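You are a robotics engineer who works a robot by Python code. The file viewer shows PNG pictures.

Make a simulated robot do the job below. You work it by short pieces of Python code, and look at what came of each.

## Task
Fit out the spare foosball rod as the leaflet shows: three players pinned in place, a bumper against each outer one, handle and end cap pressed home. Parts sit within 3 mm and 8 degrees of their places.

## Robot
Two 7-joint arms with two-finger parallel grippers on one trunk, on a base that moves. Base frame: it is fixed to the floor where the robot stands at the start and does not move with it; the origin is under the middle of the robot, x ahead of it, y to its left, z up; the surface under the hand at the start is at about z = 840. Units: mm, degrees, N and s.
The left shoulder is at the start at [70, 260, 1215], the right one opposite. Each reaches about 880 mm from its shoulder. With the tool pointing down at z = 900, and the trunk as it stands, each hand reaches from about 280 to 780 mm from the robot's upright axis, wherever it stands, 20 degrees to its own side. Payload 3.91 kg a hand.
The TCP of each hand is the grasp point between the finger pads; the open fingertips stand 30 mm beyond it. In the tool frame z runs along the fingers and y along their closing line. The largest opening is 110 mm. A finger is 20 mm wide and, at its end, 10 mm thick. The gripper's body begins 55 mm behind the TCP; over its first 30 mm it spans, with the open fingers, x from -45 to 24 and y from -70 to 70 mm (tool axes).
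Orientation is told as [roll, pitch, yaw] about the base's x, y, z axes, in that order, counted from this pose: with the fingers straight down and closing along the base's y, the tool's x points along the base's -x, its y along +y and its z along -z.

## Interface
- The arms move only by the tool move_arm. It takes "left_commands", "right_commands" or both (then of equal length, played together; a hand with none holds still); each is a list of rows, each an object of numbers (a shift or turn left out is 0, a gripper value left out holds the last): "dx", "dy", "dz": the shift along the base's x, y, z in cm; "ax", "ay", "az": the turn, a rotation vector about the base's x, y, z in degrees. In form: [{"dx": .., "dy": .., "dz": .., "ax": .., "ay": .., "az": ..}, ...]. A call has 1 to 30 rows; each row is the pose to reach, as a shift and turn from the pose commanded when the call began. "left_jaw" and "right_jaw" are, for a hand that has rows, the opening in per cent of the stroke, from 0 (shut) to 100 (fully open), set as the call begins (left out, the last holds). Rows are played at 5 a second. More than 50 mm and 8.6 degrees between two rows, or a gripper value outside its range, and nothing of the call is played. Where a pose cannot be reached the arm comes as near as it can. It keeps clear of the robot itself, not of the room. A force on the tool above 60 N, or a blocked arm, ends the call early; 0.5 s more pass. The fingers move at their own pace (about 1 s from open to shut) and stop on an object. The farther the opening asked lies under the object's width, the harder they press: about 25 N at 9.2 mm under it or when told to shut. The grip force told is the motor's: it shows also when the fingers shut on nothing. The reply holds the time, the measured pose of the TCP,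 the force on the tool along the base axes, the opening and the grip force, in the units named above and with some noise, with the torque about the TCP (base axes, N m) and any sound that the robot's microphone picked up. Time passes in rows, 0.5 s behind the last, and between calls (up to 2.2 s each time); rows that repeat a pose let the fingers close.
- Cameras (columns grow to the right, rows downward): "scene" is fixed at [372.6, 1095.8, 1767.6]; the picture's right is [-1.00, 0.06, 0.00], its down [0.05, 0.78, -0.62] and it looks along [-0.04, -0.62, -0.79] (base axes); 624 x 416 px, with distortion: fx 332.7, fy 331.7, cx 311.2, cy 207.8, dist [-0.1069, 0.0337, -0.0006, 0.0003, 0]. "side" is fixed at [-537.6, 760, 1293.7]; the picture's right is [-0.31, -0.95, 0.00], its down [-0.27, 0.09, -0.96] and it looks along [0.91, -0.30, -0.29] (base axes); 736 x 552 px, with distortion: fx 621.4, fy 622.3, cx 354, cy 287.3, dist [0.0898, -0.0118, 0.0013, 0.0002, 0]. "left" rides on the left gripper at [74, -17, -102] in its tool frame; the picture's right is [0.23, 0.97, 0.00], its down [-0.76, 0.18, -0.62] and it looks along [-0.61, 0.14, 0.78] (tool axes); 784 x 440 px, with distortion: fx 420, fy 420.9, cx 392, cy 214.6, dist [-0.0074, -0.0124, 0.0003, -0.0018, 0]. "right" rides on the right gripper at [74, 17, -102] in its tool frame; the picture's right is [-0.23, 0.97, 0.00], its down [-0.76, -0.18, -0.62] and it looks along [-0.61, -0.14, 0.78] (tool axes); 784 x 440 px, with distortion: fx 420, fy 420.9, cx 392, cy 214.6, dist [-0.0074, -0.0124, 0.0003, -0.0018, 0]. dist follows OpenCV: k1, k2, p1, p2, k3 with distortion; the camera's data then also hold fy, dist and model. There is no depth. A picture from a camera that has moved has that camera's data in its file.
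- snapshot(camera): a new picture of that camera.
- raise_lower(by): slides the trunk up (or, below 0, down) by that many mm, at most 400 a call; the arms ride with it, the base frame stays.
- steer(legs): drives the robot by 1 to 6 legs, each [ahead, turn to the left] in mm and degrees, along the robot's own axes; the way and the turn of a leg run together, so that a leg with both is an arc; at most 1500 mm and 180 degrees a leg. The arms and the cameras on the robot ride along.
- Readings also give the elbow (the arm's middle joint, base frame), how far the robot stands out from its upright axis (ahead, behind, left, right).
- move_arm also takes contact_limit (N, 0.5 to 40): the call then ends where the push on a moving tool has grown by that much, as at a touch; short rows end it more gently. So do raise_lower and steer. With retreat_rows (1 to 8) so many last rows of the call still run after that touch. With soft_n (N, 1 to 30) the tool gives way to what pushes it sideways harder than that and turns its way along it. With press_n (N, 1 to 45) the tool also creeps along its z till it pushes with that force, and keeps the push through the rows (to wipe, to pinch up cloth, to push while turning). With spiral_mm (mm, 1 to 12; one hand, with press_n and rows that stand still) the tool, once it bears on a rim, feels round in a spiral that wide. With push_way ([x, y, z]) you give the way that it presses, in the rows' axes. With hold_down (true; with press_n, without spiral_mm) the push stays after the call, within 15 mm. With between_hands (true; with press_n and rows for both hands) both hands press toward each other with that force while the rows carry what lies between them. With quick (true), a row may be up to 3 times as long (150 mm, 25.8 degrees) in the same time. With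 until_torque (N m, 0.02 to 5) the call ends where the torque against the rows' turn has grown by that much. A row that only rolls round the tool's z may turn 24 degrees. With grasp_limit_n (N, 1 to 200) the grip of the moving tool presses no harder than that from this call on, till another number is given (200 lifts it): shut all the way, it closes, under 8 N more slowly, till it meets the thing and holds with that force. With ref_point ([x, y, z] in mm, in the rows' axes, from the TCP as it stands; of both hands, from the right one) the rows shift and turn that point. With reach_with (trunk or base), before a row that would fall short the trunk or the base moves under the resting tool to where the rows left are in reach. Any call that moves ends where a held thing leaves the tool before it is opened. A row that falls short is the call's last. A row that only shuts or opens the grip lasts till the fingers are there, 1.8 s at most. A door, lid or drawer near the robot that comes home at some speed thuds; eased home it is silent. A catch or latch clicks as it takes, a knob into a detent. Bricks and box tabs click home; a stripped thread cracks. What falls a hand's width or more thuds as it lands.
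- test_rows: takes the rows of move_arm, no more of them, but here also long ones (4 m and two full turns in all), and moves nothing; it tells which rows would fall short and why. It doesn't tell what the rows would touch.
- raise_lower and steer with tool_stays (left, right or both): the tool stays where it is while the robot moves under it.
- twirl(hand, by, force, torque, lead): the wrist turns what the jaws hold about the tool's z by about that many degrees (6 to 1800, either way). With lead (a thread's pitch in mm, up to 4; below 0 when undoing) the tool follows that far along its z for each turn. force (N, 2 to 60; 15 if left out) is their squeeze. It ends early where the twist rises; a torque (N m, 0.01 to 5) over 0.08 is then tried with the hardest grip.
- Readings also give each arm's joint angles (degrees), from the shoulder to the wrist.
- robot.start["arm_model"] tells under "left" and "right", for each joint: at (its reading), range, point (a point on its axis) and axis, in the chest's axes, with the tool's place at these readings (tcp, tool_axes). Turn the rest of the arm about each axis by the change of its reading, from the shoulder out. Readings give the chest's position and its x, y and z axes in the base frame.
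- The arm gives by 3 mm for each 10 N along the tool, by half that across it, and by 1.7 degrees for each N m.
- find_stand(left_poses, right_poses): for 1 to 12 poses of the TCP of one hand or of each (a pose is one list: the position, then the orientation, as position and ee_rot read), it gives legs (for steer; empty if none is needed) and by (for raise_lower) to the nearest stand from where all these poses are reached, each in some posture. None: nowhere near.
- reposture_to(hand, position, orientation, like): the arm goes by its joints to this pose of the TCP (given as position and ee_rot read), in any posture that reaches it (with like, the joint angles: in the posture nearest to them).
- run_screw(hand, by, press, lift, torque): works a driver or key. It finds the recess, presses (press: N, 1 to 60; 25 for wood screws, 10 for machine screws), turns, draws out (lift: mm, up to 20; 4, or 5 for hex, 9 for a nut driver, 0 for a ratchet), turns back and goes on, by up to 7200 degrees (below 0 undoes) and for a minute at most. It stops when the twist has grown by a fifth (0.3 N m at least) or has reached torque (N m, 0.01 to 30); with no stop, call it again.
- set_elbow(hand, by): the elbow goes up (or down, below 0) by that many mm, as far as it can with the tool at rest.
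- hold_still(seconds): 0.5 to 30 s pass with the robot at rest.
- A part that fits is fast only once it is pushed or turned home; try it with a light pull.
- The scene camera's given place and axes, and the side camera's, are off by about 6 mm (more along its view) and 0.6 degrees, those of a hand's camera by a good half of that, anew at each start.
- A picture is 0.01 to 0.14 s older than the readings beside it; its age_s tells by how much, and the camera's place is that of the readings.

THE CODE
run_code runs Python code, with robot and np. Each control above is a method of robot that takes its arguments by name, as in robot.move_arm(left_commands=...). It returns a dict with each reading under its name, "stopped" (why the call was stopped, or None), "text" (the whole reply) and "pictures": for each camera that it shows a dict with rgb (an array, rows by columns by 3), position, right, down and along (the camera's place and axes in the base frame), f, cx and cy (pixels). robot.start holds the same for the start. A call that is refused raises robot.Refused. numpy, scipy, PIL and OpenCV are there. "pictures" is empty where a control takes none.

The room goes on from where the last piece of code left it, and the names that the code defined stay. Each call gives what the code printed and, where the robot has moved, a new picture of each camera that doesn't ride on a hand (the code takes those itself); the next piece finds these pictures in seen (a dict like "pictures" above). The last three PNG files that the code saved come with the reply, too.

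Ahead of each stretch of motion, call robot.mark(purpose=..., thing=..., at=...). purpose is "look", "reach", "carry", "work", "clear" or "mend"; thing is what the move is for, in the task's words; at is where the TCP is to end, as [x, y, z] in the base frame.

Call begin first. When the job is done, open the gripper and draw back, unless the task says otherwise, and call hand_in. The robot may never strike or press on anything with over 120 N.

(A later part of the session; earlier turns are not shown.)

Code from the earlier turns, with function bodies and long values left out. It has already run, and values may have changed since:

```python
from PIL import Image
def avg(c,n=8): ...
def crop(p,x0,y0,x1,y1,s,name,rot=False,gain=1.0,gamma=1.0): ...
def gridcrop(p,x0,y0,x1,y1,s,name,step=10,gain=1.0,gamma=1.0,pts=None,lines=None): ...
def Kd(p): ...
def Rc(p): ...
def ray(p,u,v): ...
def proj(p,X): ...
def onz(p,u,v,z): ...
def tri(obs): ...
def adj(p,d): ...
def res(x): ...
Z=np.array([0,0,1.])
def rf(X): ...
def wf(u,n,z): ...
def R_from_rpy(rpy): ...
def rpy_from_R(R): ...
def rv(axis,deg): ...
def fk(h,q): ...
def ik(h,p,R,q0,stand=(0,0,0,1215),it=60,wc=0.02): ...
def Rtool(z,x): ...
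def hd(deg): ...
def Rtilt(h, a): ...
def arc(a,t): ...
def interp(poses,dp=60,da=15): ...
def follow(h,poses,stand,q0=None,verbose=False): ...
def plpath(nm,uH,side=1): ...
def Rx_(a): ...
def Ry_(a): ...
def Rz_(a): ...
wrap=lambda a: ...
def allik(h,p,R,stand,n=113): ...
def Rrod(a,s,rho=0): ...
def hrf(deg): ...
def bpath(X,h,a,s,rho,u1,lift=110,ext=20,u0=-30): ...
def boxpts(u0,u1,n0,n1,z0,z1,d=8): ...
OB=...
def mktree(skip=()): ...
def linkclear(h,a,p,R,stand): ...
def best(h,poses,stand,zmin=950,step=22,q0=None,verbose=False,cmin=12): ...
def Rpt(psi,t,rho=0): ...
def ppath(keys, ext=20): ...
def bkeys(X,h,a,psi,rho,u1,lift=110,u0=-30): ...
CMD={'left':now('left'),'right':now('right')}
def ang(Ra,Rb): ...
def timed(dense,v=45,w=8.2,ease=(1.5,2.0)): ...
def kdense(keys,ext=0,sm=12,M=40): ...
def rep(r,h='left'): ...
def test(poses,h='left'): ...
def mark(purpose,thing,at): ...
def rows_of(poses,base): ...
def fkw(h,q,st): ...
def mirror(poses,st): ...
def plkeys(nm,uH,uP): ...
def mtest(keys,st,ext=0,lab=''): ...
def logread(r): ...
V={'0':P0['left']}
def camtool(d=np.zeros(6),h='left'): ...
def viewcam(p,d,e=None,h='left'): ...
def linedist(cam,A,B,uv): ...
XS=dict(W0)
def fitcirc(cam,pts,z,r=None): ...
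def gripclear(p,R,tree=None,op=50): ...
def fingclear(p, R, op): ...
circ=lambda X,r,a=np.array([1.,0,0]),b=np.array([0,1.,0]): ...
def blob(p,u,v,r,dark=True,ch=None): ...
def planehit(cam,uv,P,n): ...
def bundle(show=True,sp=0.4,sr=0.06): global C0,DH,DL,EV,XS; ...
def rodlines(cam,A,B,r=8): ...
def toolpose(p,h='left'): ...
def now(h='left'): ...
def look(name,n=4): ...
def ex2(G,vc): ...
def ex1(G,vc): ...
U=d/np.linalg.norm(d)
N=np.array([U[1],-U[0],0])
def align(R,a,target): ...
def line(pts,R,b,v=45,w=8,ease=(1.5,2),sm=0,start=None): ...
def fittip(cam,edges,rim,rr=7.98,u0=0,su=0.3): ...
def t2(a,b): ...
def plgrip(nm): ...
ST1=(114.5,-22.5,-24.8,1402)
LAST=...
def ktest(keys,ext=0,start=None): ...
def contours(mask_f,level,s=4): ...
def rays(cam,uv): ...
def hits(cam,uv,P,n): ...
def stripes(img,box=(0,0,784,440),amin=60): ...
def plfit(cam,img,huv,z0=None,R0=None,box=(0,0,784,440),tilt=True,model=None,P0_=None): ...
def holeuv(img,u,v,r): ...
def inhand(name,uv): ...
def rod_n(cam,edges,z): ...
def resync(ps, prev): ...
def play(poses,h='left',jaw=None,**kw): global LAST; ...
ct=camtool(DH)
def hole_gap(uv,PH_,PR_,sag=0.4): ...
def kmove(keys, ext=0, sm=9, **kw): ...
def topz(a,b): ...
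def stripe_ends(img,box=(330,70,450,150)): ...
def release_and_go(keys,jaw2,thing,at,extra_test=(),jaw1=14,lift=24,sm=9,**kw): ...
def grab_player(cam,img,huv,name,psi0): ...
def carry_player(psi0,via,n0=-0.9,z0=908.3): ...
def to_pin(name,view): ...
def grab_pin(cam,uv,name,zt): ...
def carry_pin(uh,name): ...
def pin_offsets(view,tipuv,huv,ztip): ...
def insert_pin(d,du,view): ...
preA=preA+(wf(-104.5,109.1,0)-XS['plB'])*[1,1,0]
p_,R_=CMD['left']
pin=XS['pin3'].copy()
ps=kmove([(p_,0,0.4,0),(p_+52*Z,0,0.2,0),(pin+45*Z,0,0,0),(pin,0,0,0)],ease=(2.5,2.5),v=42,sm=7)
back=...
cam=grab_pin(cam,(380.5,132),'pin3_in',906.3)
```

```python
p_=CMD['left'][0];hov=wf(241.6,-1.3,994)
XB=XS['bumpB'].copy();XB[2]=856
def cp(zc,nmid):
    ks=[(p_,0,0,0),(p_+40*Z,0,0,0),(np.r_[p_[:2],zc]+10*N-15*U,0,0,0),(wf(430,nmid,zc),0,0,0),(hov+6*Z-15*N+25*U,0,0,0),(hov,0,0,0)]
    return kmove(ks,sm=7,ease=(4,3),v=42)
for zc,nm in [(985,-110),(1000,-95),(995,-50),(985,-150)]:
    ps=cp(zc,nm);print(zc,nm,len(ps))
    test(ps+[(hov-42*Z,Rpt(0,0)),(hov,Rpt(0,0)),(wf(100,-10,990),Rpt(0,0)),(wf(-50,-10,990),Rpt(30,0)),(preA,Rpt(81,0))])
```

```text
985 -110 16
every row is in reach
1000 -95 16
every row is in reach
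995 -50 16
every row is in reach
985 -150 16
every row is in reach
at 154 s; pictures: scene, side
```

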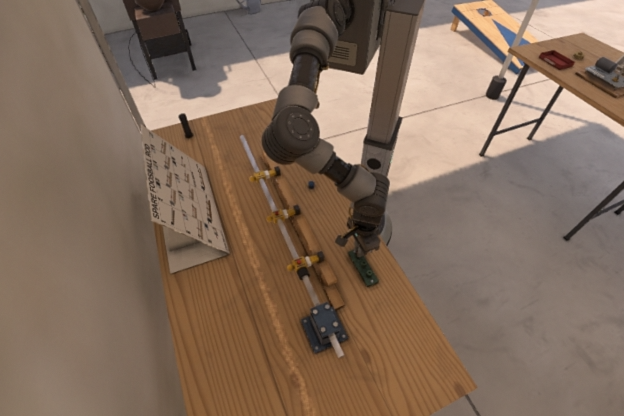

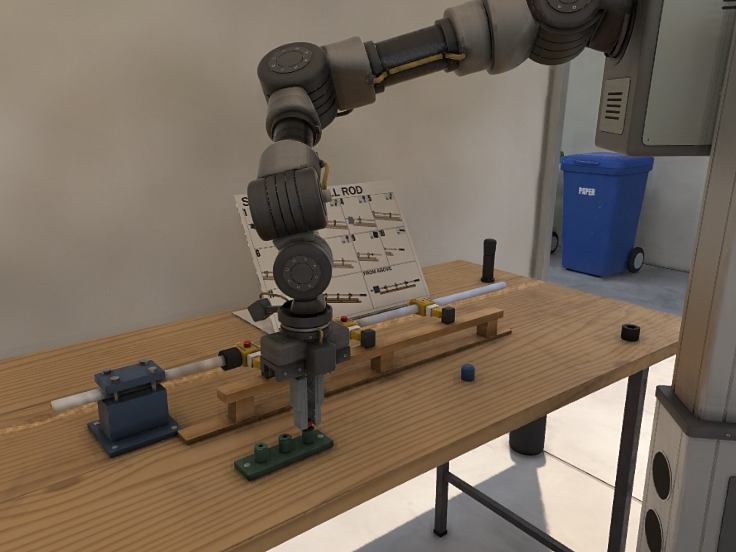

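```python
ps=cp(998,-110)
for q in ps: print(np.round(rf(q[0]),1))
if 'every row' in test(ps+[(hov-42*Z,Rpt(0,0)),(hov,Rpt(0,0)),(wf(100,-10,990),Rpt(0,0)),(wf(-50,-10,990),Rpt(30,0)),(preA,Rpt(81,0))])['text']:
    mark('carry','pin',wf(241,-1,955));r=play(ps);cam=look('pin3_hov',6)
    gridcrop(V['pin3_hov'],345,70,428,180,8,'a.png',step=10,gamma=0.7)
```

```text
[ 636.4 -190.1  911.4]
[ 636.4 -190.1  926.7]
[ 634.4 -188.8  951.9]
[ 623.9 -182.1  985.2]
[ 588.9 -168.3  997.1]
[ 550.7 -154.2  997.9]
[ 512.4 -140.2  998. ]
[ 474.3 -126.   998. ]
[ 436.6 -110.5  998.1]
[400.1 -92.4 998.4]
[364.6 -72.5 998.8]
[329.2 -52.2 999.2]
[293.9 -31.9 999.5]
[264.5 -15.  998.9]
[247.3  -4.7 995.4]
[241.6  -1.3 994. ]
every row is in reach
t 157.9 stopped None | tcp(u,n,z) [238.23  -0.11 992.48] err [-3.37  1.19 -1.52] 0.09 | F(u,n,z) [-0.7   0.18  0.6 ] T [-0.08  0.01  0.01] open 10.5 25.1 q [10.5, 78.7, -41.5, 137.2, -76.6, -30.0, 2.9] chest z 1400.8
    ["left joints allow a turn about the tool's z of: [170.0, -170.0]"]
at 158 s; pictures: scene, side, a.png
```

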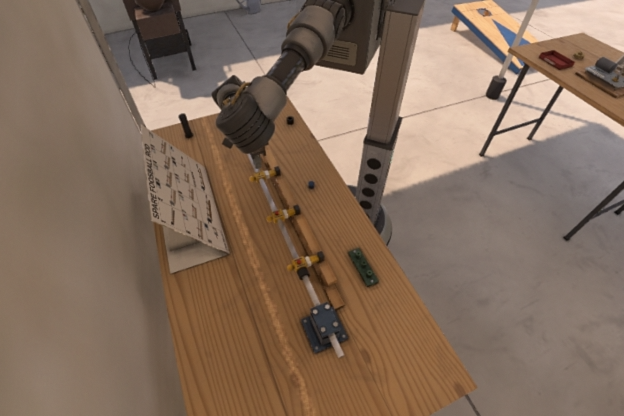

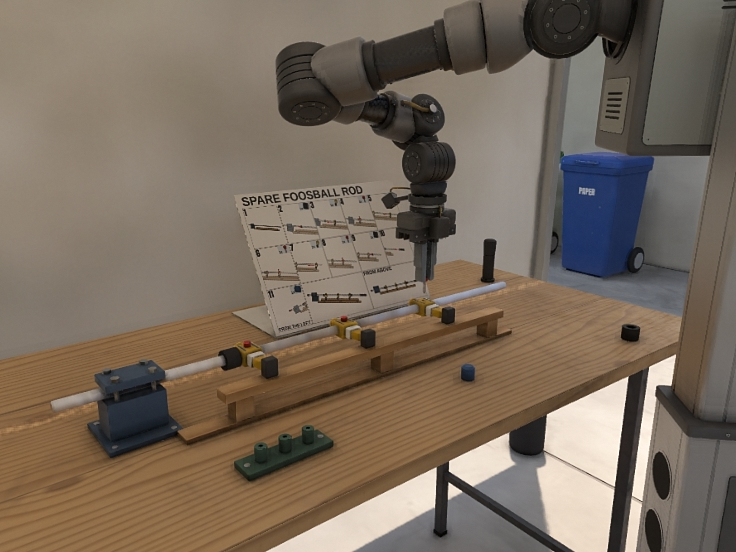

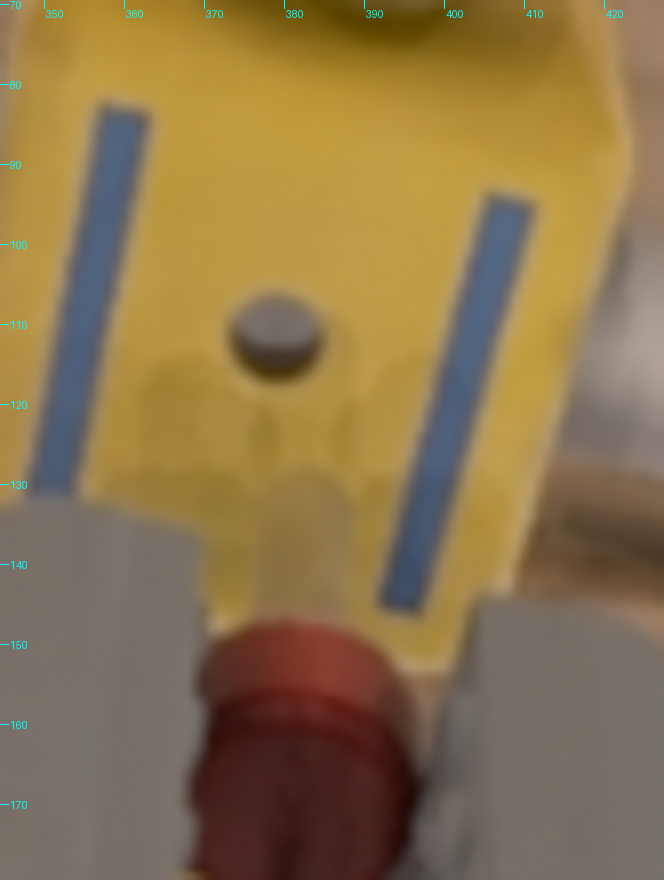

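```python
cam=look('pin3_hov',8)
im=V['pin3_hov']['rgb'].astype(float)
q=dict(V['pin3_hov']);b=im[...,2]/(im[...,0]+1);g=np.clip((b-0.25)/0.35,0,1)*255;q['rgb']=np.dstack([g]*3).astype(np.uint8)
gridcrop(q,365,100,400,155,16,'a.png',step=5)
print(holeuv(V['pin3_hov'],379,111.5,5.5))
for zt in (35,45,58.3):
    print(zt,proj(ct,np.array([[0,0,zt]])))
print(rf(now()[0]))
```

```text
(array([379.13, 112.28]), (10.53209400177002, 11.77842903137207))
35 [[381.66 154.44]]
45 [[382.12 141.32]]
58.3 [[382.66 125.72]]
[238.23  -0.11 992.48]
at 158 s; pictures: a.png
```

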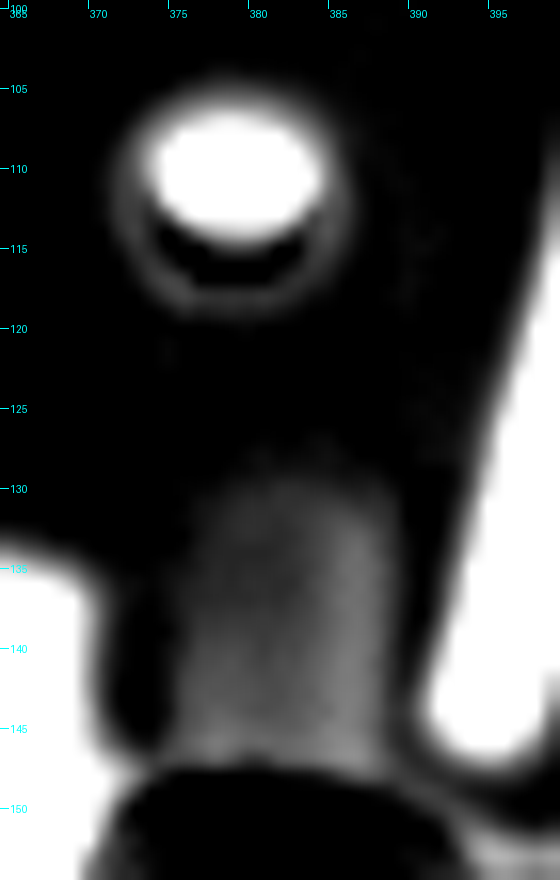

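```python
c=[]
for k in V:
    try:
        p,R=toolpose(V[k]);z=rf(p)
        if 975<z[2]<1000 and abs(z[1])<6: c.append(k);print(k,z)
    except Exception as e: pass
ims=[gridcrop(V[k],358,100,408,190,8,'t.png',step=10,gamma=0.8) for k in c]
W=sum(i.width for i in ims);o=Image.new('RGB',(W,ims[0].height));x=0
for i in ims: o.paste(i,(x,0));x+=i.width
o.save('a.png')
import os;os.remove('t.png')
```

```text
21 [620.65  -1.76 992.58]
33 [431.    -0.77 992.52]
pin3_hov [238.23  -0.11 992.48]
at 158 s; pictures: a.png
```

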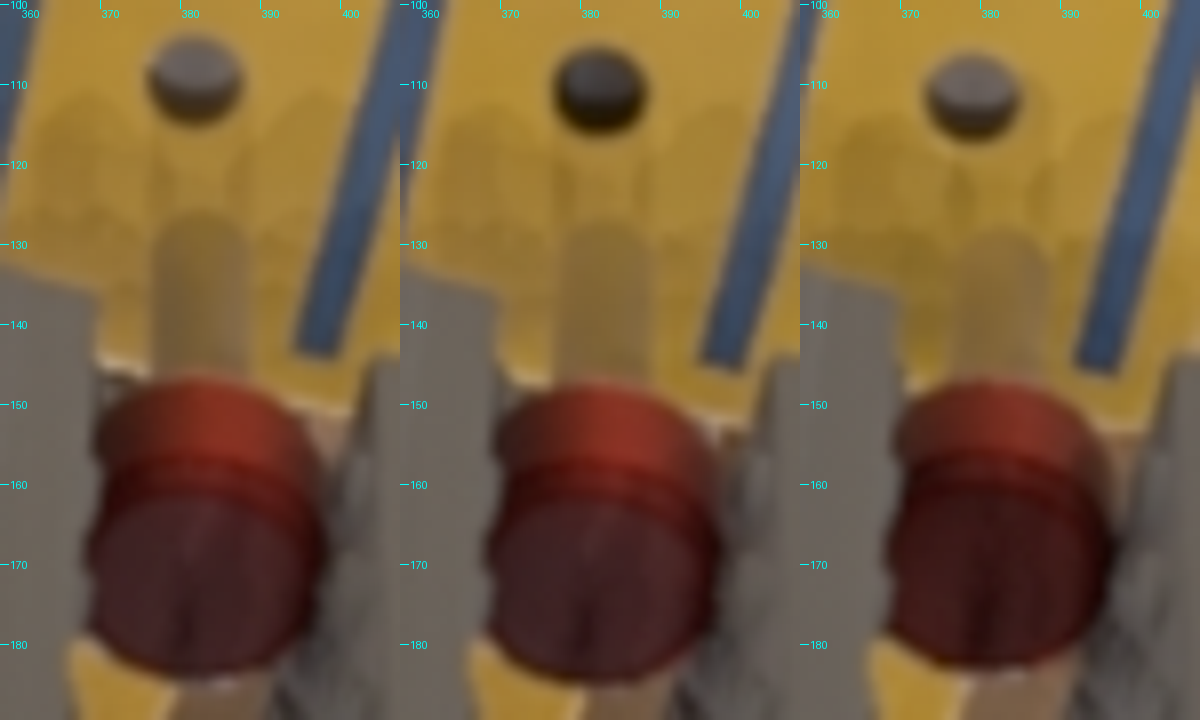

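```python
for k in ['21','22','23','33','34','35','36','p1press']:
    print(k,rf(toolpose(V[k])[0]))
for k,tip,h in [('21',(382.4,130.7),(381.8,109.6)),('33',(382.9,131.7),(382.3,110.8)),('pin3_hov',(382.8,132.9),(379.1,111.7))]:
    for zt in ((52,54,56) if k!='pin3_hov' else (54,56,58)):
        print(k,zt,pin_offsets(k,tip,h,zt))
for k,uv,z in [('21',(382,173.3),23.3),('33',(382,173.5),23.3),('pin3_hov',(380.8,171.5),25.3)]:
    print(k,planehit(ct,uv,np.array([0,0,z]),Z))
```

```text
21 [620.65  -1.76 992.58]
22 [619.53  -1.82 958.49]
23 [620.76  -1.74 953.1 ]
33 [431.    -0.77 992.52]
34 [430.21  -2.46 952.1 ]
35 [429.87  -0.25 965.  ]
36 [430.61  -1.18 959.7 ]
p1press [620.89  -1.16 959.35]
tip [ 0.93 -0.22 52.  ] hole [ 0.67 -0.77 72.13]
21 52 [-0.26 -0.55 20.13]
tip [-0.07 -0.02 54.  ] hole [ 0.67 -0.77 72.13]
21 54 [ 0.74 -0.74 18.13]
tip [-1.08  0.17 56.  ] hole [ 0.67 -0.77 72.13]
21 56 [ 1.75 -0.94 16.13]
tip [ 0.55  0.08 52.  ] hole [ 0.53 -0.5  71.33]
33 52 [-0.02 -0.57 19.33]
tip [-0.46  0.27 54.  ] hole [ 0.53 -0.5  71.33]
33 54 [ 0.99 -0.77 17.33]
tip [-1.47  0.47 56.  ] hole [ 0.53 -0.5  71.33]
33 56 [ 2.   -0.97 15.33]
tip [-0.99  0.35 54.  ] hole [-0.7  -1.68 72.42]
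pin3_hov 54 [ 0.3  -2.03 18.42]
tip [-2.01  0.55 56.  ] hole [-0.7  -1.68 72.42]
pin3_hov 56 [ 1.31 -2.23 16.42]
tip [-3.03  0.75 58.  ] hole [-0.7  -1.68 72.42]
pin3_hov 58 [ 2.33 -2.43 14.42]
21 [-0.61  0.48 23.3 ]
33 [-0.69  0.5  23.3 ]
pin3_hov [-1.24  0.15 25.3 ]
at 158 s; pictures: none, as the robot has not moved
```

```python
P=[]
for i in range(8):
    p=robot.snapshot(camera='left')['pictures']['left'];P.append(rf(toolpose(p)[0]))
print(np.round(P,1),np.mean(P,0),rf(CMD['left'][0]))
for k in ['21','33','pin3_hov']:
    q=dict(V[k]);rd=q.pop('read');print(k,rf(toolpose(q)[0]),rf(rd))
```

```text
[[239.7  -0.9 993.2]
 [239.7  -0.9 993.2]
 [239.7  -0.9 993.2]
 [239.7  -0.9 993.2]
 [239.7  -0.9 993.2]
 [239.7  -0.9 993.2]
 [239.7  -0.9 993.2]
 [239.7  -0.9 993.2]] [239.73  -0.93 993.18] [241.6  -1.3 994. ]
21 [620.83  -2.95 992.88] [620.6   -1.46 992.5 ]
33 [432.73  -0.86 991.78] [430.57  -0.74 992.7 ]
pin3_hov [239.73  -0.93 993.18] [237.85   0.09 992.3 ]
at 158 s; pictures: none, as the robot has not moved
```

```python
p_,R_=CMD['left'];mark('work','pin',wf(241,-1,955))
q=p_+2.0*U+0.1*N-10.5*Z
r=play(line([q],R_,np.zeros(3),v=5,ease=(1,1.5)),contact_limit=7)
cam=look('pin3_low',8)
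gridcrop(V['pin3_low'],345,80,428,180,8,'a.png',step=10,gamma=0.7)
```

```text
t 159.2 stopped None | tcp(u,n,z) [243.26  -1.44 982.57] err [-0.34 -0.24 -0.93] 0.13 | F(u,n,z) [-0.03  0.09  0.5 ] T [ 0.01  0.03 -0.02] open 10.5 25.3 q [8.4, 78.8, -42.0, 135.7, -73.6, -31.4, 0.2] chest z 1400.8
    ["left joints allow a turn about the tool's z of: [170.0, -170.0]"]
at 159 s; pictures: scene, side, a.png
```

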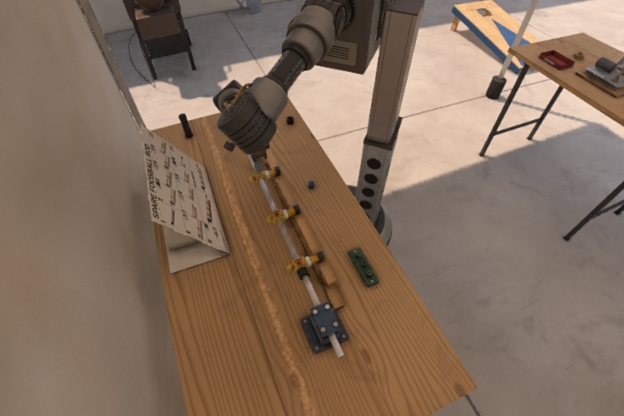

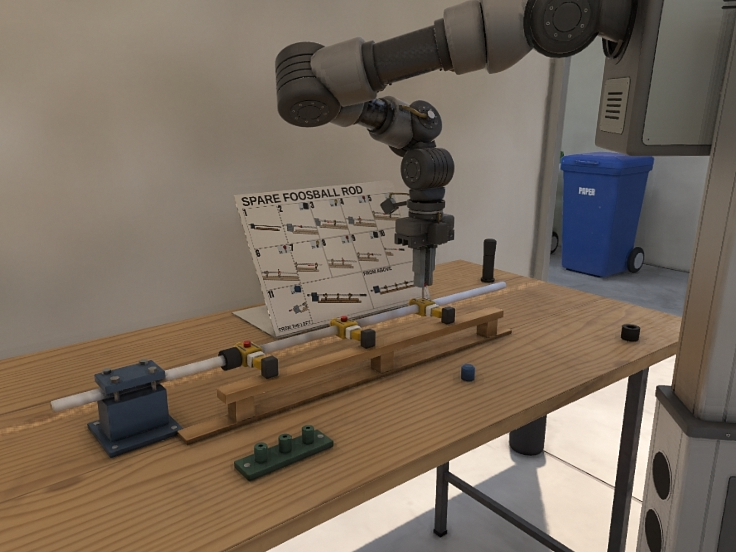

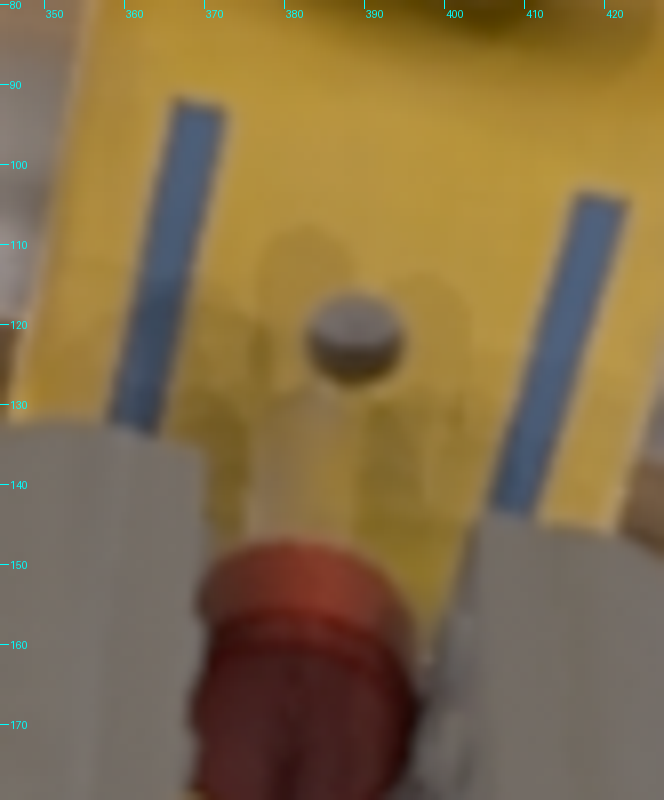

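```python
d=pin_offsets('pin3_low',(382.8,132.9),(388.8,121.9),55.3);print(d)
p_,R_=CMD['left']
q=p_-d[1]*U*0.9+(d[0]-0.8)*N*0.8-1.0*Z
print(rf(q)-rf(p_))
r=play([(q,R_),(q,R_)])
cam=look('pin3_low2',8)
gridcrop(V['pin3_low2'],345,80,428,180,8,'a.png',step=10,gamma=0.7)
```

```text
tip [-1.65  0.48 55.3 ] hole [ 0.34  2.5  62.35]
[2.   2.02 7.05]
[-1.82  0.96 -1.  ]
t 159.9 stopped None | tcp(u,n,z) [239.91  -0.89 982.4 ] err [-1.88 -0.65 -0.1 ] 0.1 | F(u,n,z) [-0.24 -0.83 -0.5 ] T [-0.02 -0.02  0.02] open 10.5 24.7 q [8.9, 78.2, -42.0, 135.6, -74.4, -31.4, 0.6] chest z 1400.8
    ["left joints allow a turn about the tool's z of: [170.0, -170.0]"]
at 160 s; pictures: scene, side, a.png
```

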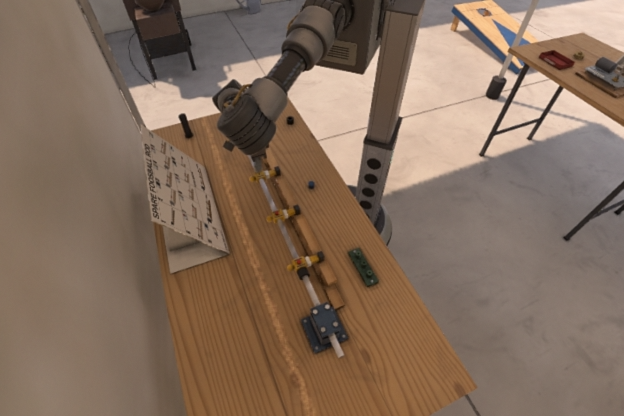

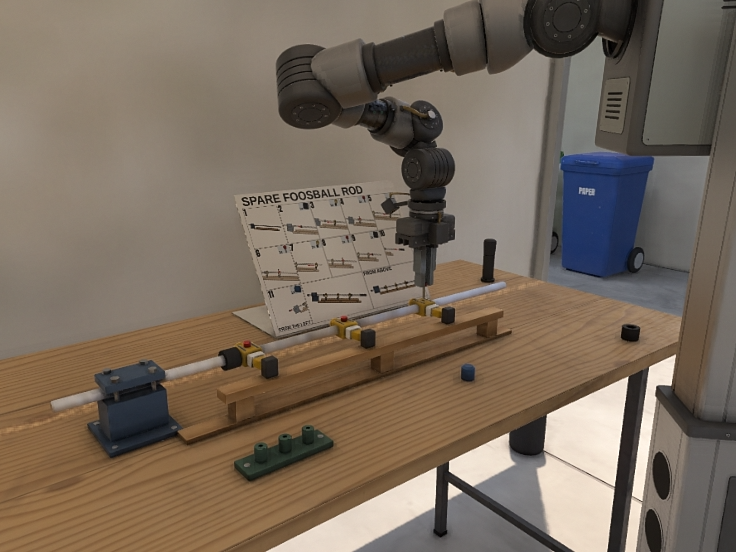

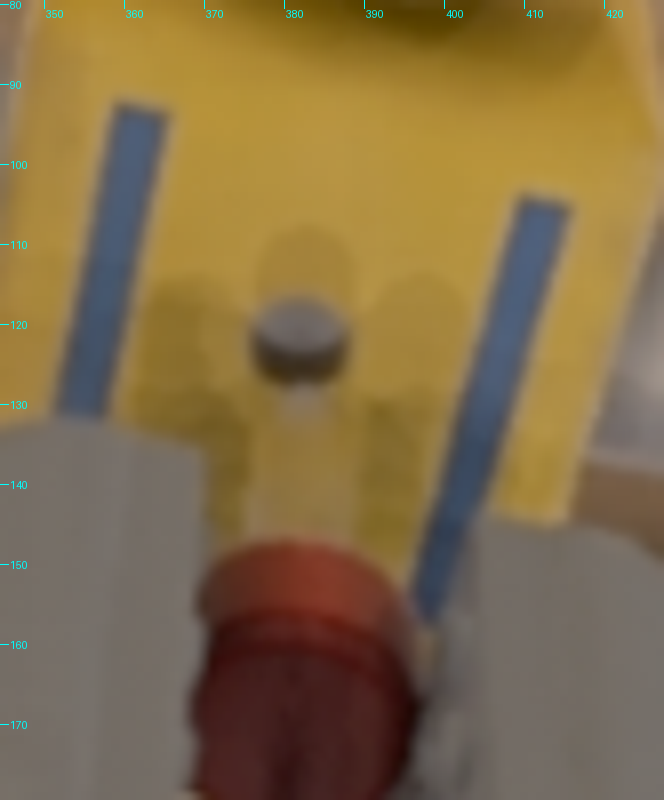

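```python
d=pin_offsets('pin3_low2',(382.8,132.9),(382.0,122.2),55.3);print(d)
p_,R_=CMD['left'];q=p_+0.2*U+0.2*N
r=play(line([q-21*Z],R_,np.zeros(3),v=4.0,ease=(1.5,1)),contact_limit=7)
cam=look('pin3_mid',4)
gridcrop(V['pin3_mid'],345,80,428,190,8,'a.png',step=10,gamma=0.7)
```

```text
tip [-1.65  0.48 55.3 ] hole [-0.3  -0.28 62.01]
[ 1.35 -0.76  6.71]
t 161.8 stopped None | tcp(u,n,z) [240.45   0.31 962.99] err [-1.53  0.35  1.49] 0.1 | F(u,n,z) [-0.02  0.95  5.9 ] T [-0.03  0.02  0.01] open 10.5 24.8 q [6.6, 76.7, -42.7, 132.0, -70.9, -33.5, -3.8] chest z 1401.8
    ["left joints allow a turn about the tool's z of: [160.0, -170.0]"]
at 162 s; pictures: scene, side, a.png
```

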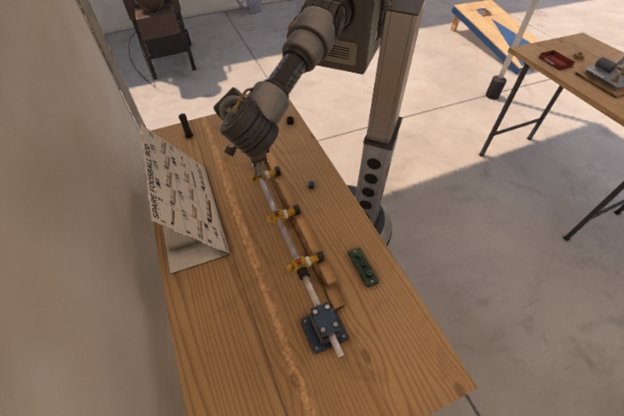

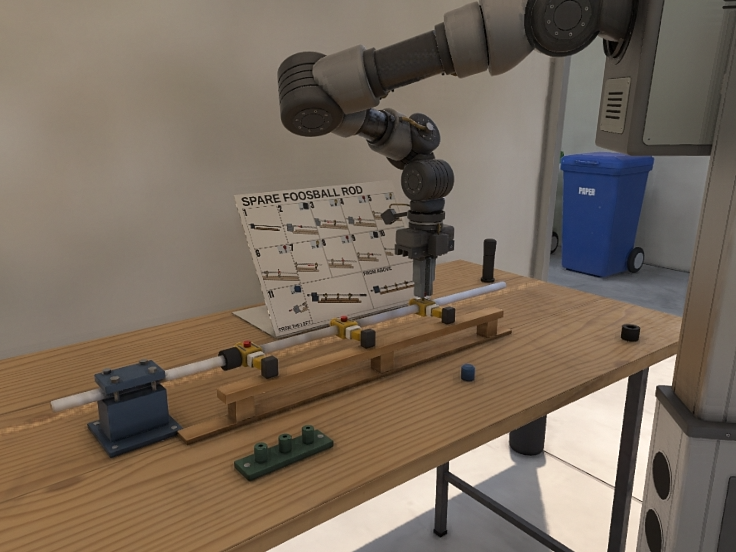

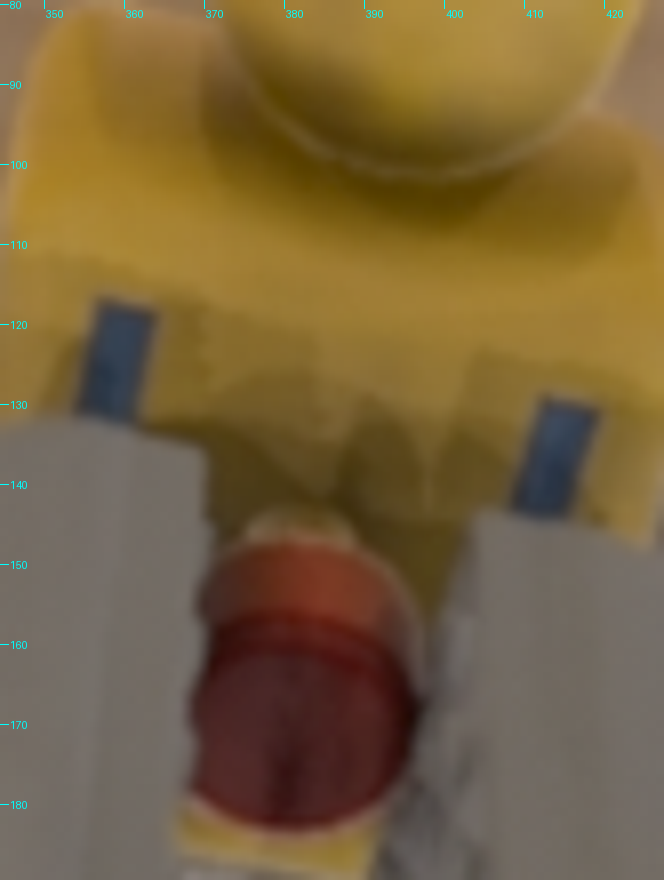

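```python
p_,R_=CMD['left']
r=play(line([p_-17*Z],R_,np.zeros(3),v=2.6,ease=(1,1.5)),contact_limit=24)
cam=look('pin3_home',4)
e=stripe_ends(V['pin3_home'],(345,70,428,150));print('player top in tool',topz(*e))
gridcrop(V['pin3_home'],345,80,428,200,7,'a.png',step=10,gamma=0.7)
```

```text
t 163.7 stopped None | tcp(u,n,z) [240.9   -0.42 952.45] err [-1.08 -0.38  7.95] 0.12 | F(u,n,z) [ 2.21  2.16 22.8 ] T [0.1  0.12 0.  ] open 10.6 25.0 q [5.6, 75.9, -42.9, 130.0, -69.2, -34.3, -6.3] chest z 1399.9
    ["left joints allow a turn about the tool's z of: [160.0, -180.0]", 'heard: snap']
Traceback (most recent call last):
  File "code119", line 4, in <module>
    e=stripe_ends(V['pin3_home'],(345,70,428,150));print('player top in tool',topz(*e))
  File "code77", line 9, in stripe_ends
    for c in (cs[0],cs[-1]):
              ~~^^^
IndexError: list index out of range
at 164 s; pictures: scene, side
```

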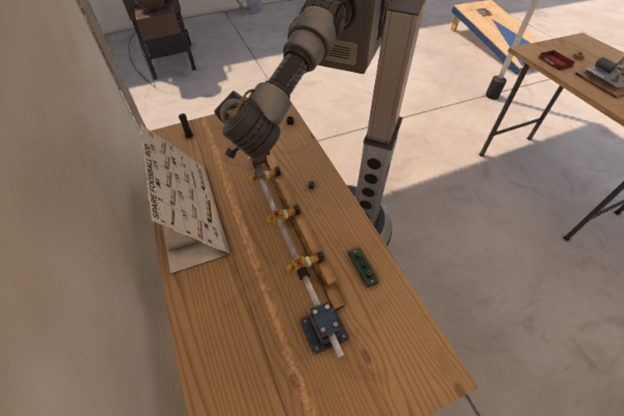

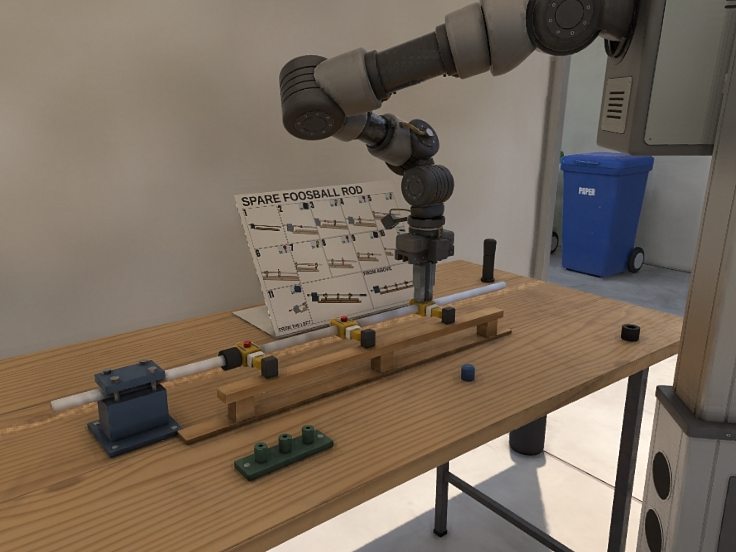

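```python
print(ST1, [k for k in OB])
gridcrop(V['pin3_home'],335,80,440,200,7,'a.png',step=10,gamma=0.7)
```

```text
(114.5, -22.5, -24.8, 1402) ['rod', 'rail', 'clamp', 'pins', 'handle', 'leaf', 'wall']
at 164 s; pictures: a.png
```

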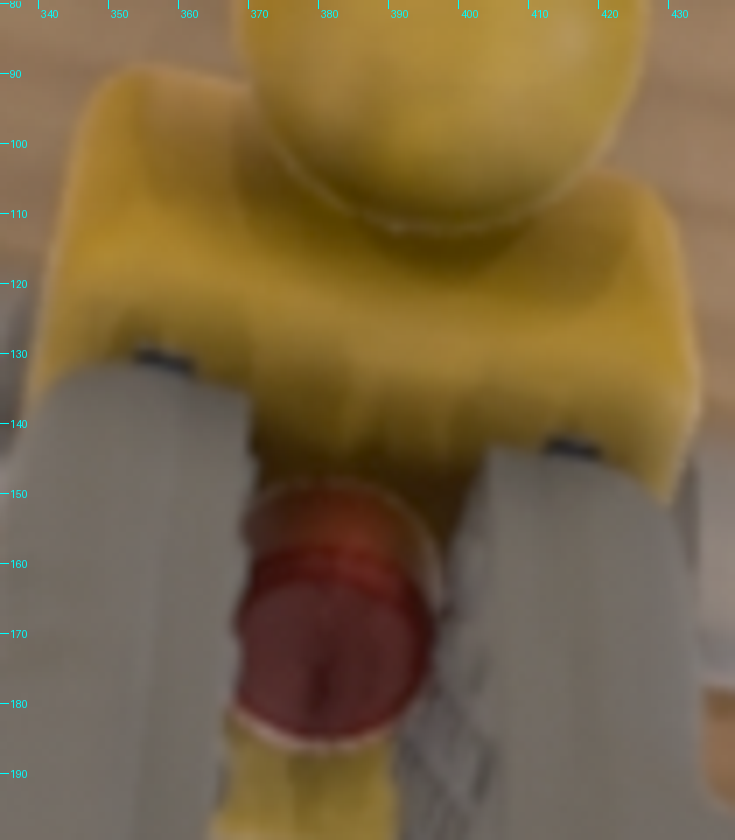

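```python
p_,R_=CMD['left'];st=(p_-20*Z,0,0,0)
XB=wf(-88,-240,856)
q0=np.array(LAST['left_joint angles'])
for h in (-60,-90,-120,-150,-180):
  for rho in (0,12):
    R0=Rpt(h,57)
    ks=[(p_+20*Z,0,0,0),(wf(120,-90,975),h*0.45,20,0),(XB-45*R0[:,2]+25*Z,h,57,0),(XB,h,57,0),(XB+70*Z,h,50,0),(wf(-60,-60,925),-90,-25,rho),(wf(-30,0,909),-90,-33,rho),(wf(206,0,909),-90,-33,rho)]
    m,path=best('left',ppath(ks[2:]),ST1)
    print(h,rho,'model',m,end=' ');ktest(ks,20,st)
```

```text
-60 0 model -1 [1, 3, 6, 7, 8, 11, 12, 14] left hand would fall short: row 2, 3, 4, 5, 6, 7, 8, 9 (row 2: joint 4, 5 at its end (1 is at the shoulder); short by 30.0 mm and 6.0 degrees; another posture of the arm reaches the last pose; with re
-60 12 model -1 [1, 3, 6, 7, 8, 11, 12, 14] left hand would fall short: row 2, 3, 4, 5, 6, 7, 8, 9 (row 2: joint 4, 5 at its end (1 is at the shoulder); short by 30.0 mm and 6.0 degrees; another posture of the arm reaches the last pose; with re
-90 0 model -1 [1, 3, 5, 6, 7, 10, 11, 13] left hand would fall short: row 2, 3, 4, 5, 6, 7, 8 (row 2: joint 3, 4 at its end (1 is at the shoulder); short by 14.0 mm and 4.0 degrees; another posture of the arm reaches the last pose; with reach
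-90 12 model -1 [1, 3, 5, 6, 7, 10, 11, 13] left hand would fall short: row 2, 3, 4, 5, 6, 7, 8 (row 2: joint 3, 4 at its end (1 is at the shoulder); short by 14.0 mm and 4.0 degrees; another posture of the arm reaches the last pose; with reach
-120 0 model 10 [1, 3, 5, 6, 7, 10, 11, 13] left hand would fall short: row 2, 3, 4 (row 2: joint 3, 4 at its end (1 is at the shoulder); short by 10.0 mm and 4.0 degrees; another posture of the arm reaches the last pose; with reach_with the ro
-120 12 model 12 [1, 3, 5, 6, 7, 10, 11, 13] left hand would fall short: row 2, 3, 4 (row 2: joint 3, 4 at its end (1 is at the shoulder); short by 10.0 mm and 4.0 degrees; another posture of the arm reaches the last pose; with reach_with the ro
-150 0 model 10 [1, 3, 6, 7, 8, 11, 12, 14] left hand would fall short: row 2, 3, 4 (row 2: joint 3, 4 at its end (1 is at the shoulder); short by 8.0 mm and 4.0 degrees; another posture of the arm reaches the last pose; with reach_with the rob
-150 12 model 12 [1, 3, 6, 7, 8, 11, 12, 14] left hand would fall short: row 2, 3, 4 (row 2: joint 3, 4 at its end (1 is at the shoulder); short by 8.0 mm and 4.0 degrees; another posture of the arm reaches the last pose; with reach_with the rob
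-180 0 model 10 [1, 4, 7, 8, 9, 12, 13, 15] left hand would fall short: row 3, 4, 5 (row 3: joint 3, 4 at its end (1 is at the shoulder); short by 29.0 mm and 16.0 degrees; another posture of the arm reaches the last pose; with reach_with the r
-180 12 model 12 [1, 4, 7, 8, 9, 12, 13, 15] left hand would fall short: row 3, 4, 5 (row 3: joint 3, 4 at its end (1 is at the shoulder); short by 29.0 mm and 16.0 degrees; another posture of the arm reaches the last pose; with reach_with the r
at 164 s; pictures: scene, side
```

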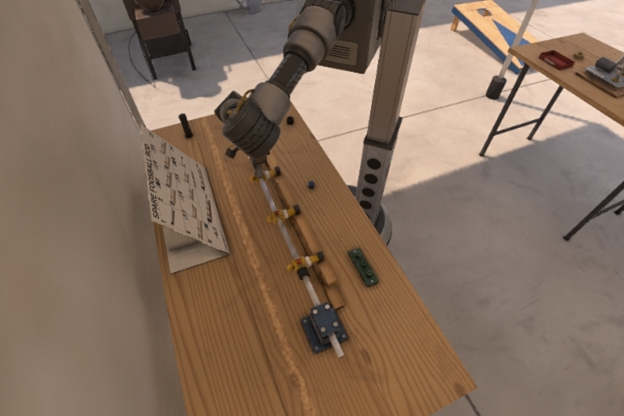

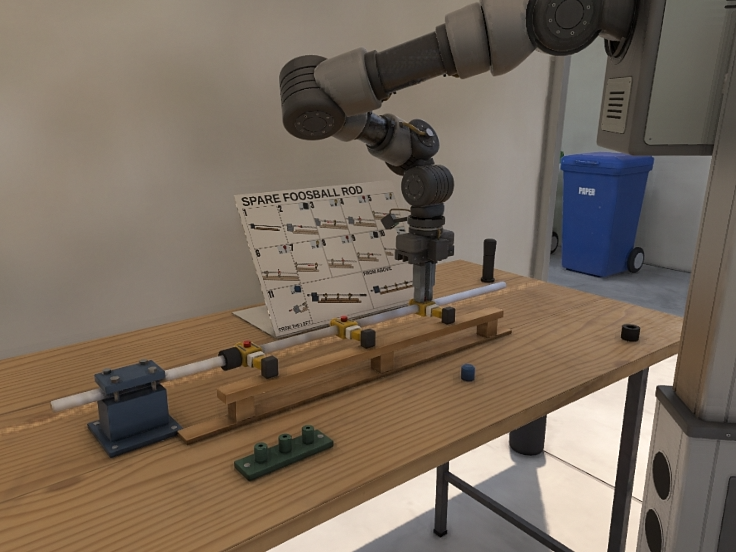

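```python
def kB(h,rho,via):
    R0=Rpt(h,57)
    return [(p_+15*Z,0,0,0)]+via+[(XB-45*R0[:,2]+25*Z,h,57,0),(XB,h,57,0),(XB+70*Z,h,50,0),(wf(-60,-60,925),-90,-25,rho),(wf(-30,0,909),-90,-33,rho),(wf(206,0,909),-90,-33,rho)]
for h in (-135,-150,-165):
  for via in ([(wf(60,-15,965),-50,0,0),(wf(-50,-110,950),h*0.8,25,0)],[(wf(100,-30,960),-50,0,0),(wf(-20,-130,930),h*0.9,30,0)],[(wf(40,-40,960),-75,5,0)]):
    ks=kB(h,10,via)
    m,path=best('left',ppath([st]+ks),ST1,q0=q0)
    print(h,'model',m,end=' ');ktest(ks,20,st)
m,path=best('left',ppath([st]+kB(-150,10,[(wf(60,-15,965),-50,0,0),(wf(-50,-110,950),-120,25,0)])),ST1,q0=q0,verbose=3)
```

```text
-135 model 9 [1, 3, 5, 7, 8, 9, 12, 13, 15] every row is in reach
-135 model 8 [1, 3, 5, 7, 8, 9, 12, 13, 15] every row is in reach
-135 model 8 [1, 3, 6, 7, 8, 11, 12, 14] every row is in reach
-150 model 9 [1, 3, 5, 7, 8, 9, 12, 13, 15] every row is in reach
-150 model 8 [1, 3, 6, 8, 9, 10, 13, 14, 16] every row is in reach
-150 model 8 [1, 3, 6, 7, 8, 11, 12, 14] every row is in reach
-165 model 9 [1, 3, 6, 8, 9, 10, 13, 14, 16] every row is in reach
-165 model 8 [1, 3, 6, 8, 9, 10, 13, 14, 16] every row is in reach
-165 model 8 [1, 3, 6, 7, 8, 11, 12, 14] every row is in reach
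[242.  -0. 945.] [ 21.  78. -64. 129. -62. -35.  -7.  15.] [ 454.   57. 1307.] 166 [82, 113, 138, 129, 0, 159]
[219.  -2. 980.] [  77.   75. -123.  135.  -57.  -33.   -1.    9.] [ 405.  100. 1359.] 201 [117, 147, 173, 161, 33, 194]
[151.  -8. 982.] [  83.   60. -127.  134.  -58.  -31.   -4.   10.] [ 308.  135. 1358.] 203 [119, 148, 175, 160, 35, 196]
[ 83. -13. 984.] [  80.   49. -118.  130.  -66.  -27.  -12.   14.] [ 237.  141. 1341.] 206 [121, 150, 177, 159, 37, 198]
[ 43. -31. 982.] [  76.   43. -112.  130.  -69.  -31.  -24.   14.] [ 204.  136. 1320.] 206 [117, 147, 173, 159, 35, 194]
[ 18. -55. 978.] [  69.   42. -104.  132.  -70.  -39.  -41.   12.] [ 204.  127. 1286.] 204 [111, 139, 165, 161, 38, 187]
[ -8. -78. 974.] [ 56.  44. -89. 131. -70. -41. -67.  13.] [ 230.  109. 1239.] 194 [105, 129, 156, 172, 50, 179]
[-34. -99. 970.] [ 59.  44. -96. 127. -53. -35. -95.  17.] [ 229.  114. 1251.] 186 [100, 118, 143, 186, 84, 170]
[ -48. -135.  951.] [  62.   45. -111.  122.  -26.  -22. -124.   22.] [ 232.  117. 1257.] 147 [98, 94, 111, 187, 112, 141]
[ -57. -178.  925.] [  58.   41. -116.  110.  -14.    1. -142.   30.] [ 217.  103. 1228.] 86 [94, 76, 81, 176, 131, 99]
[ -73. -215.  883.] [  55.   32. -121.   99.   -6.   10. -146.   26.] [ 175.   80. 1196.] 52 [99, 89, 75, 167, 156, 50]
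[ -80. -226.  915.] [  57.   33. -117.  107.  -14.   -0. -142.   30.] [ 171.   87. 1208.] 97 [133, 114, 110, 208, 177, 89]
[ -76. -200.  941.] [  62.   34. -113.  118.  -26.  -19. -125.   26.] [ 167.  101. 1235.] 151 [148, 131, 136, 231, 170, 126]
[ -71. -160.  944.] [  62.   31. -103.  120.  -53.  -30.  -96.   24.] [ 140.   96. 1238.] 181 [129, 127, 143, 219, 143, 142]
[ -69. -118.  945.] [  79.   18. -120.  113.  -57.  -18.  -65.   27.] [  46.   87. 1318.] 195 [112, 128, 151, 201, 105, 152]
[-69. -72. 943.] [  83.   10. -126.   95.  -63.    8.  -59.   21.] [   2.   64. 1340.] 194 [101, 126, 152, 180, 62, 138]
[-50. -17. 931.] [  82.    7. -133.   78.  -69.   22.  -69.   14.] [ -13.   48. 1327.] 175 [88, 115, 143, 155, 24, 115]
[ 18.   3. 926.] [  81.   15. -133.   86.  -70.   16.  -70.   14.] [  32.   80. 1321.] 135 [50, 90, 106, 93, 0, 103]
[107.   3. 926.] [  79.   27. -133.  100.  -70.    6.  -67.   14.] [ 105.  115. 1318.] 116 [41, 90, 80, 38, 0, 103]
[195.   3. 926.] [  78.   39. -134.  109.  -70.   -4.  -69.   13.] [ 183.  133. 1315.] 116 [41, 90, 80, 33, 0, 103]
at 164 s; pictures: scene, side
```

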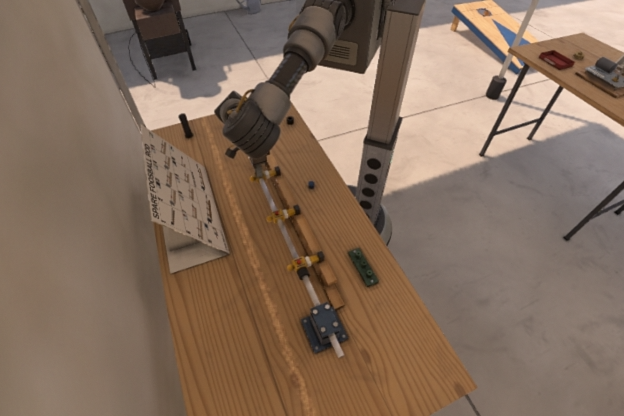

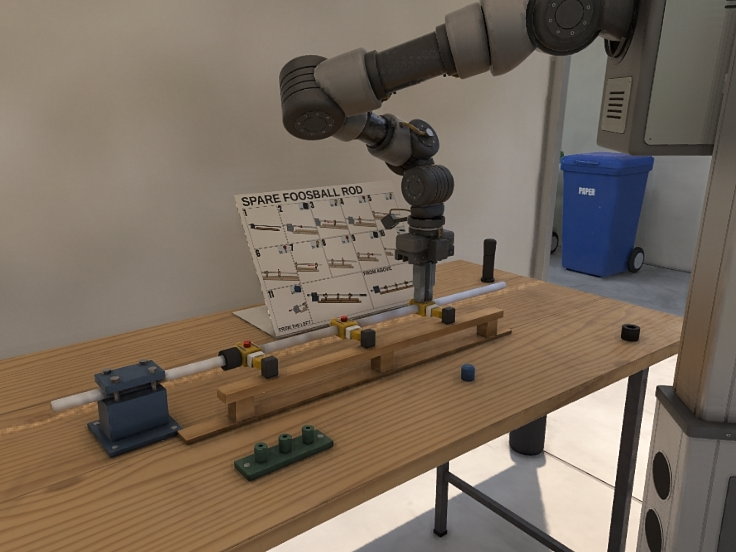

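```python
p_,R_=CMD['left'];hB=-140;R0=Rpt(hB,57)
up=[(p_,R_),(p_+5*Z,R_),(p_+17*Z,R_),(p_+32*Z,R_)]
CMD['left']=up[-1];preB=XB-50*R0[:,2]+22*Z
ks=[(up[-1][0]-20*Z,0,0,0),(wf(60,-15,965),-50,0,0),(wf(-45,-110,955),hB*0.8,25,0),(preB,hB,57,0)]
ps=kmove(ks,ext=20,sm=10,v=40,ease=(2.5,3.5));CMD['left']=(p_,R_)
print(len(ps))
for q in ps: print(np.round(rf(q[0]),1),gripclear(*q,op=62),round(np.linalg.norm(q[0]+30*q[1][:,2]-XB)))
rest=ppath([(XB,hB,57,0),(XB+70*Z,hB,50,0),(wf(-60,-60,925),-90,-25,10),(wf(-30,0,909),-90,-33,10),(wf(206,0,909),-90,-33,10)])
t=test(up+ps)['text'];t2=test(up[-1:]+ps+rest)['text']
if 'every row' in t and 'every row' in t2:
    mark('clear','pin',up[-1][0]);r=play(up,jaw=15)
    mark('reach','bumper',XB-20*R0[:,2]);r=play(ps,jaw=62)
    cam=look('bB_pre')
    gridcrop(V['bB_pre'],200,0,600,300,2.4,'a.png',step=20,gamma=0.6)
```

```text
23
[236.3  -0.5 976.8] [114, 144, 170, 159, 30, 191] 413
[219.1  -1.9 977.6] [115, 145, 171, 159, 31, 192] 399
[190.5  -4.3 978.9] [116, 146, 172, 159, 32, 193] 376
[162.   -6.7 980.2] [117, 147, 173, 159, 33, 194] 355
[133.9  -9.5 981.5] [118, 147, 174, 159, 34, 195] 334
[107.2 -13.1 982.5] [119, 148, 175, 158, 35, 196] 315
[ 83.4 -18.3 983.1] [119, 148, 176, 158, 36, 196] 297
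[ 63.3 -25.7 983.1] [119, 148, 175, 159, 36, 196] 280
[ 46.9 -34.8 982.6] [117, 147, 174, 160, 35, 194] 264
[ 33.  -44.9 981.6] [115, 145, 172, 162, 35, 192] 248
[ 20.7 -55.5 980.4] [113, 142, 169, 163, 37, 189] 233
[  9.1 -66.3 979. ] [111, 139, 165, 167, 40, 186] 218
[ -2.1 -77.1 977.3] [109, 135, 161, 171, 46, 182] 203
[-12.7 -88.1 975. ] [106, 130, 155, 177, 56, 178] 188
[-22.5 -99.7 971.8] [103, 124, 148, 181, 71, 172] 172
[ -30.7 -112.4  967. ] [100, 117, 139, 185, 86, 164] 155
[ -36.7 -126.6  960. ] [97, 108, 127, 186, 99, 153] 137
[ -40.5 -142.   950.9] [96, 99, 114, 184, 109, 139] 118
[ -43.4 -158.   940.7] [98, 93, 101, 181, 113, 123] 98
[ -46.2 -174.2  930.1] [95, 89, 91, 177, 119, 107] 78
[ -48.4 -185.7  922.4] [90, 82, 84, 172, 126, 95] 65
[ -49.8 -192.7  917.7] [88, 77, 78, 167, 131, 86] 58
[ -50.3 -195.   916.1] [87, 76, 76, 166, 133, 83] 55
every row is in reach
every row is in reach
t 166.1 stopped None | tcp(u,n,z) [240.98  -1.9  976.93] err [-1.   -1.86  0.43] 0.28 | F(u,n,z) [-0.77  0.68  0.1 ] T [-0.    0.01 -0.04] open 14.8 0.1 q [8.1, 77.9, -42.1, 134.5, -73.2, -31.8, -0.9] chest z 1400.2
    ["left joints allow a turn about the tool's z of: [170.0, -170.0]"]
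t 171.1 stopped None | tcp(u,n,z) [ -51.23 -193.94  916.59] err [-0.97  1.09  0.47] 0.31 | F(u,n,z) [-0.23  0.66 -0.8 ] T [-0.01 -0.01  0.01] open 62.0 0.1 q [39.1, 45.1, -95.0, 109.7, -19.6, 0.8, -150.2] chest z 1397.9
    ["left joints allow a turn about the tool's z of: [20.0, -330.0]"]
at 171 s; pictures: scene, side, a.png
```

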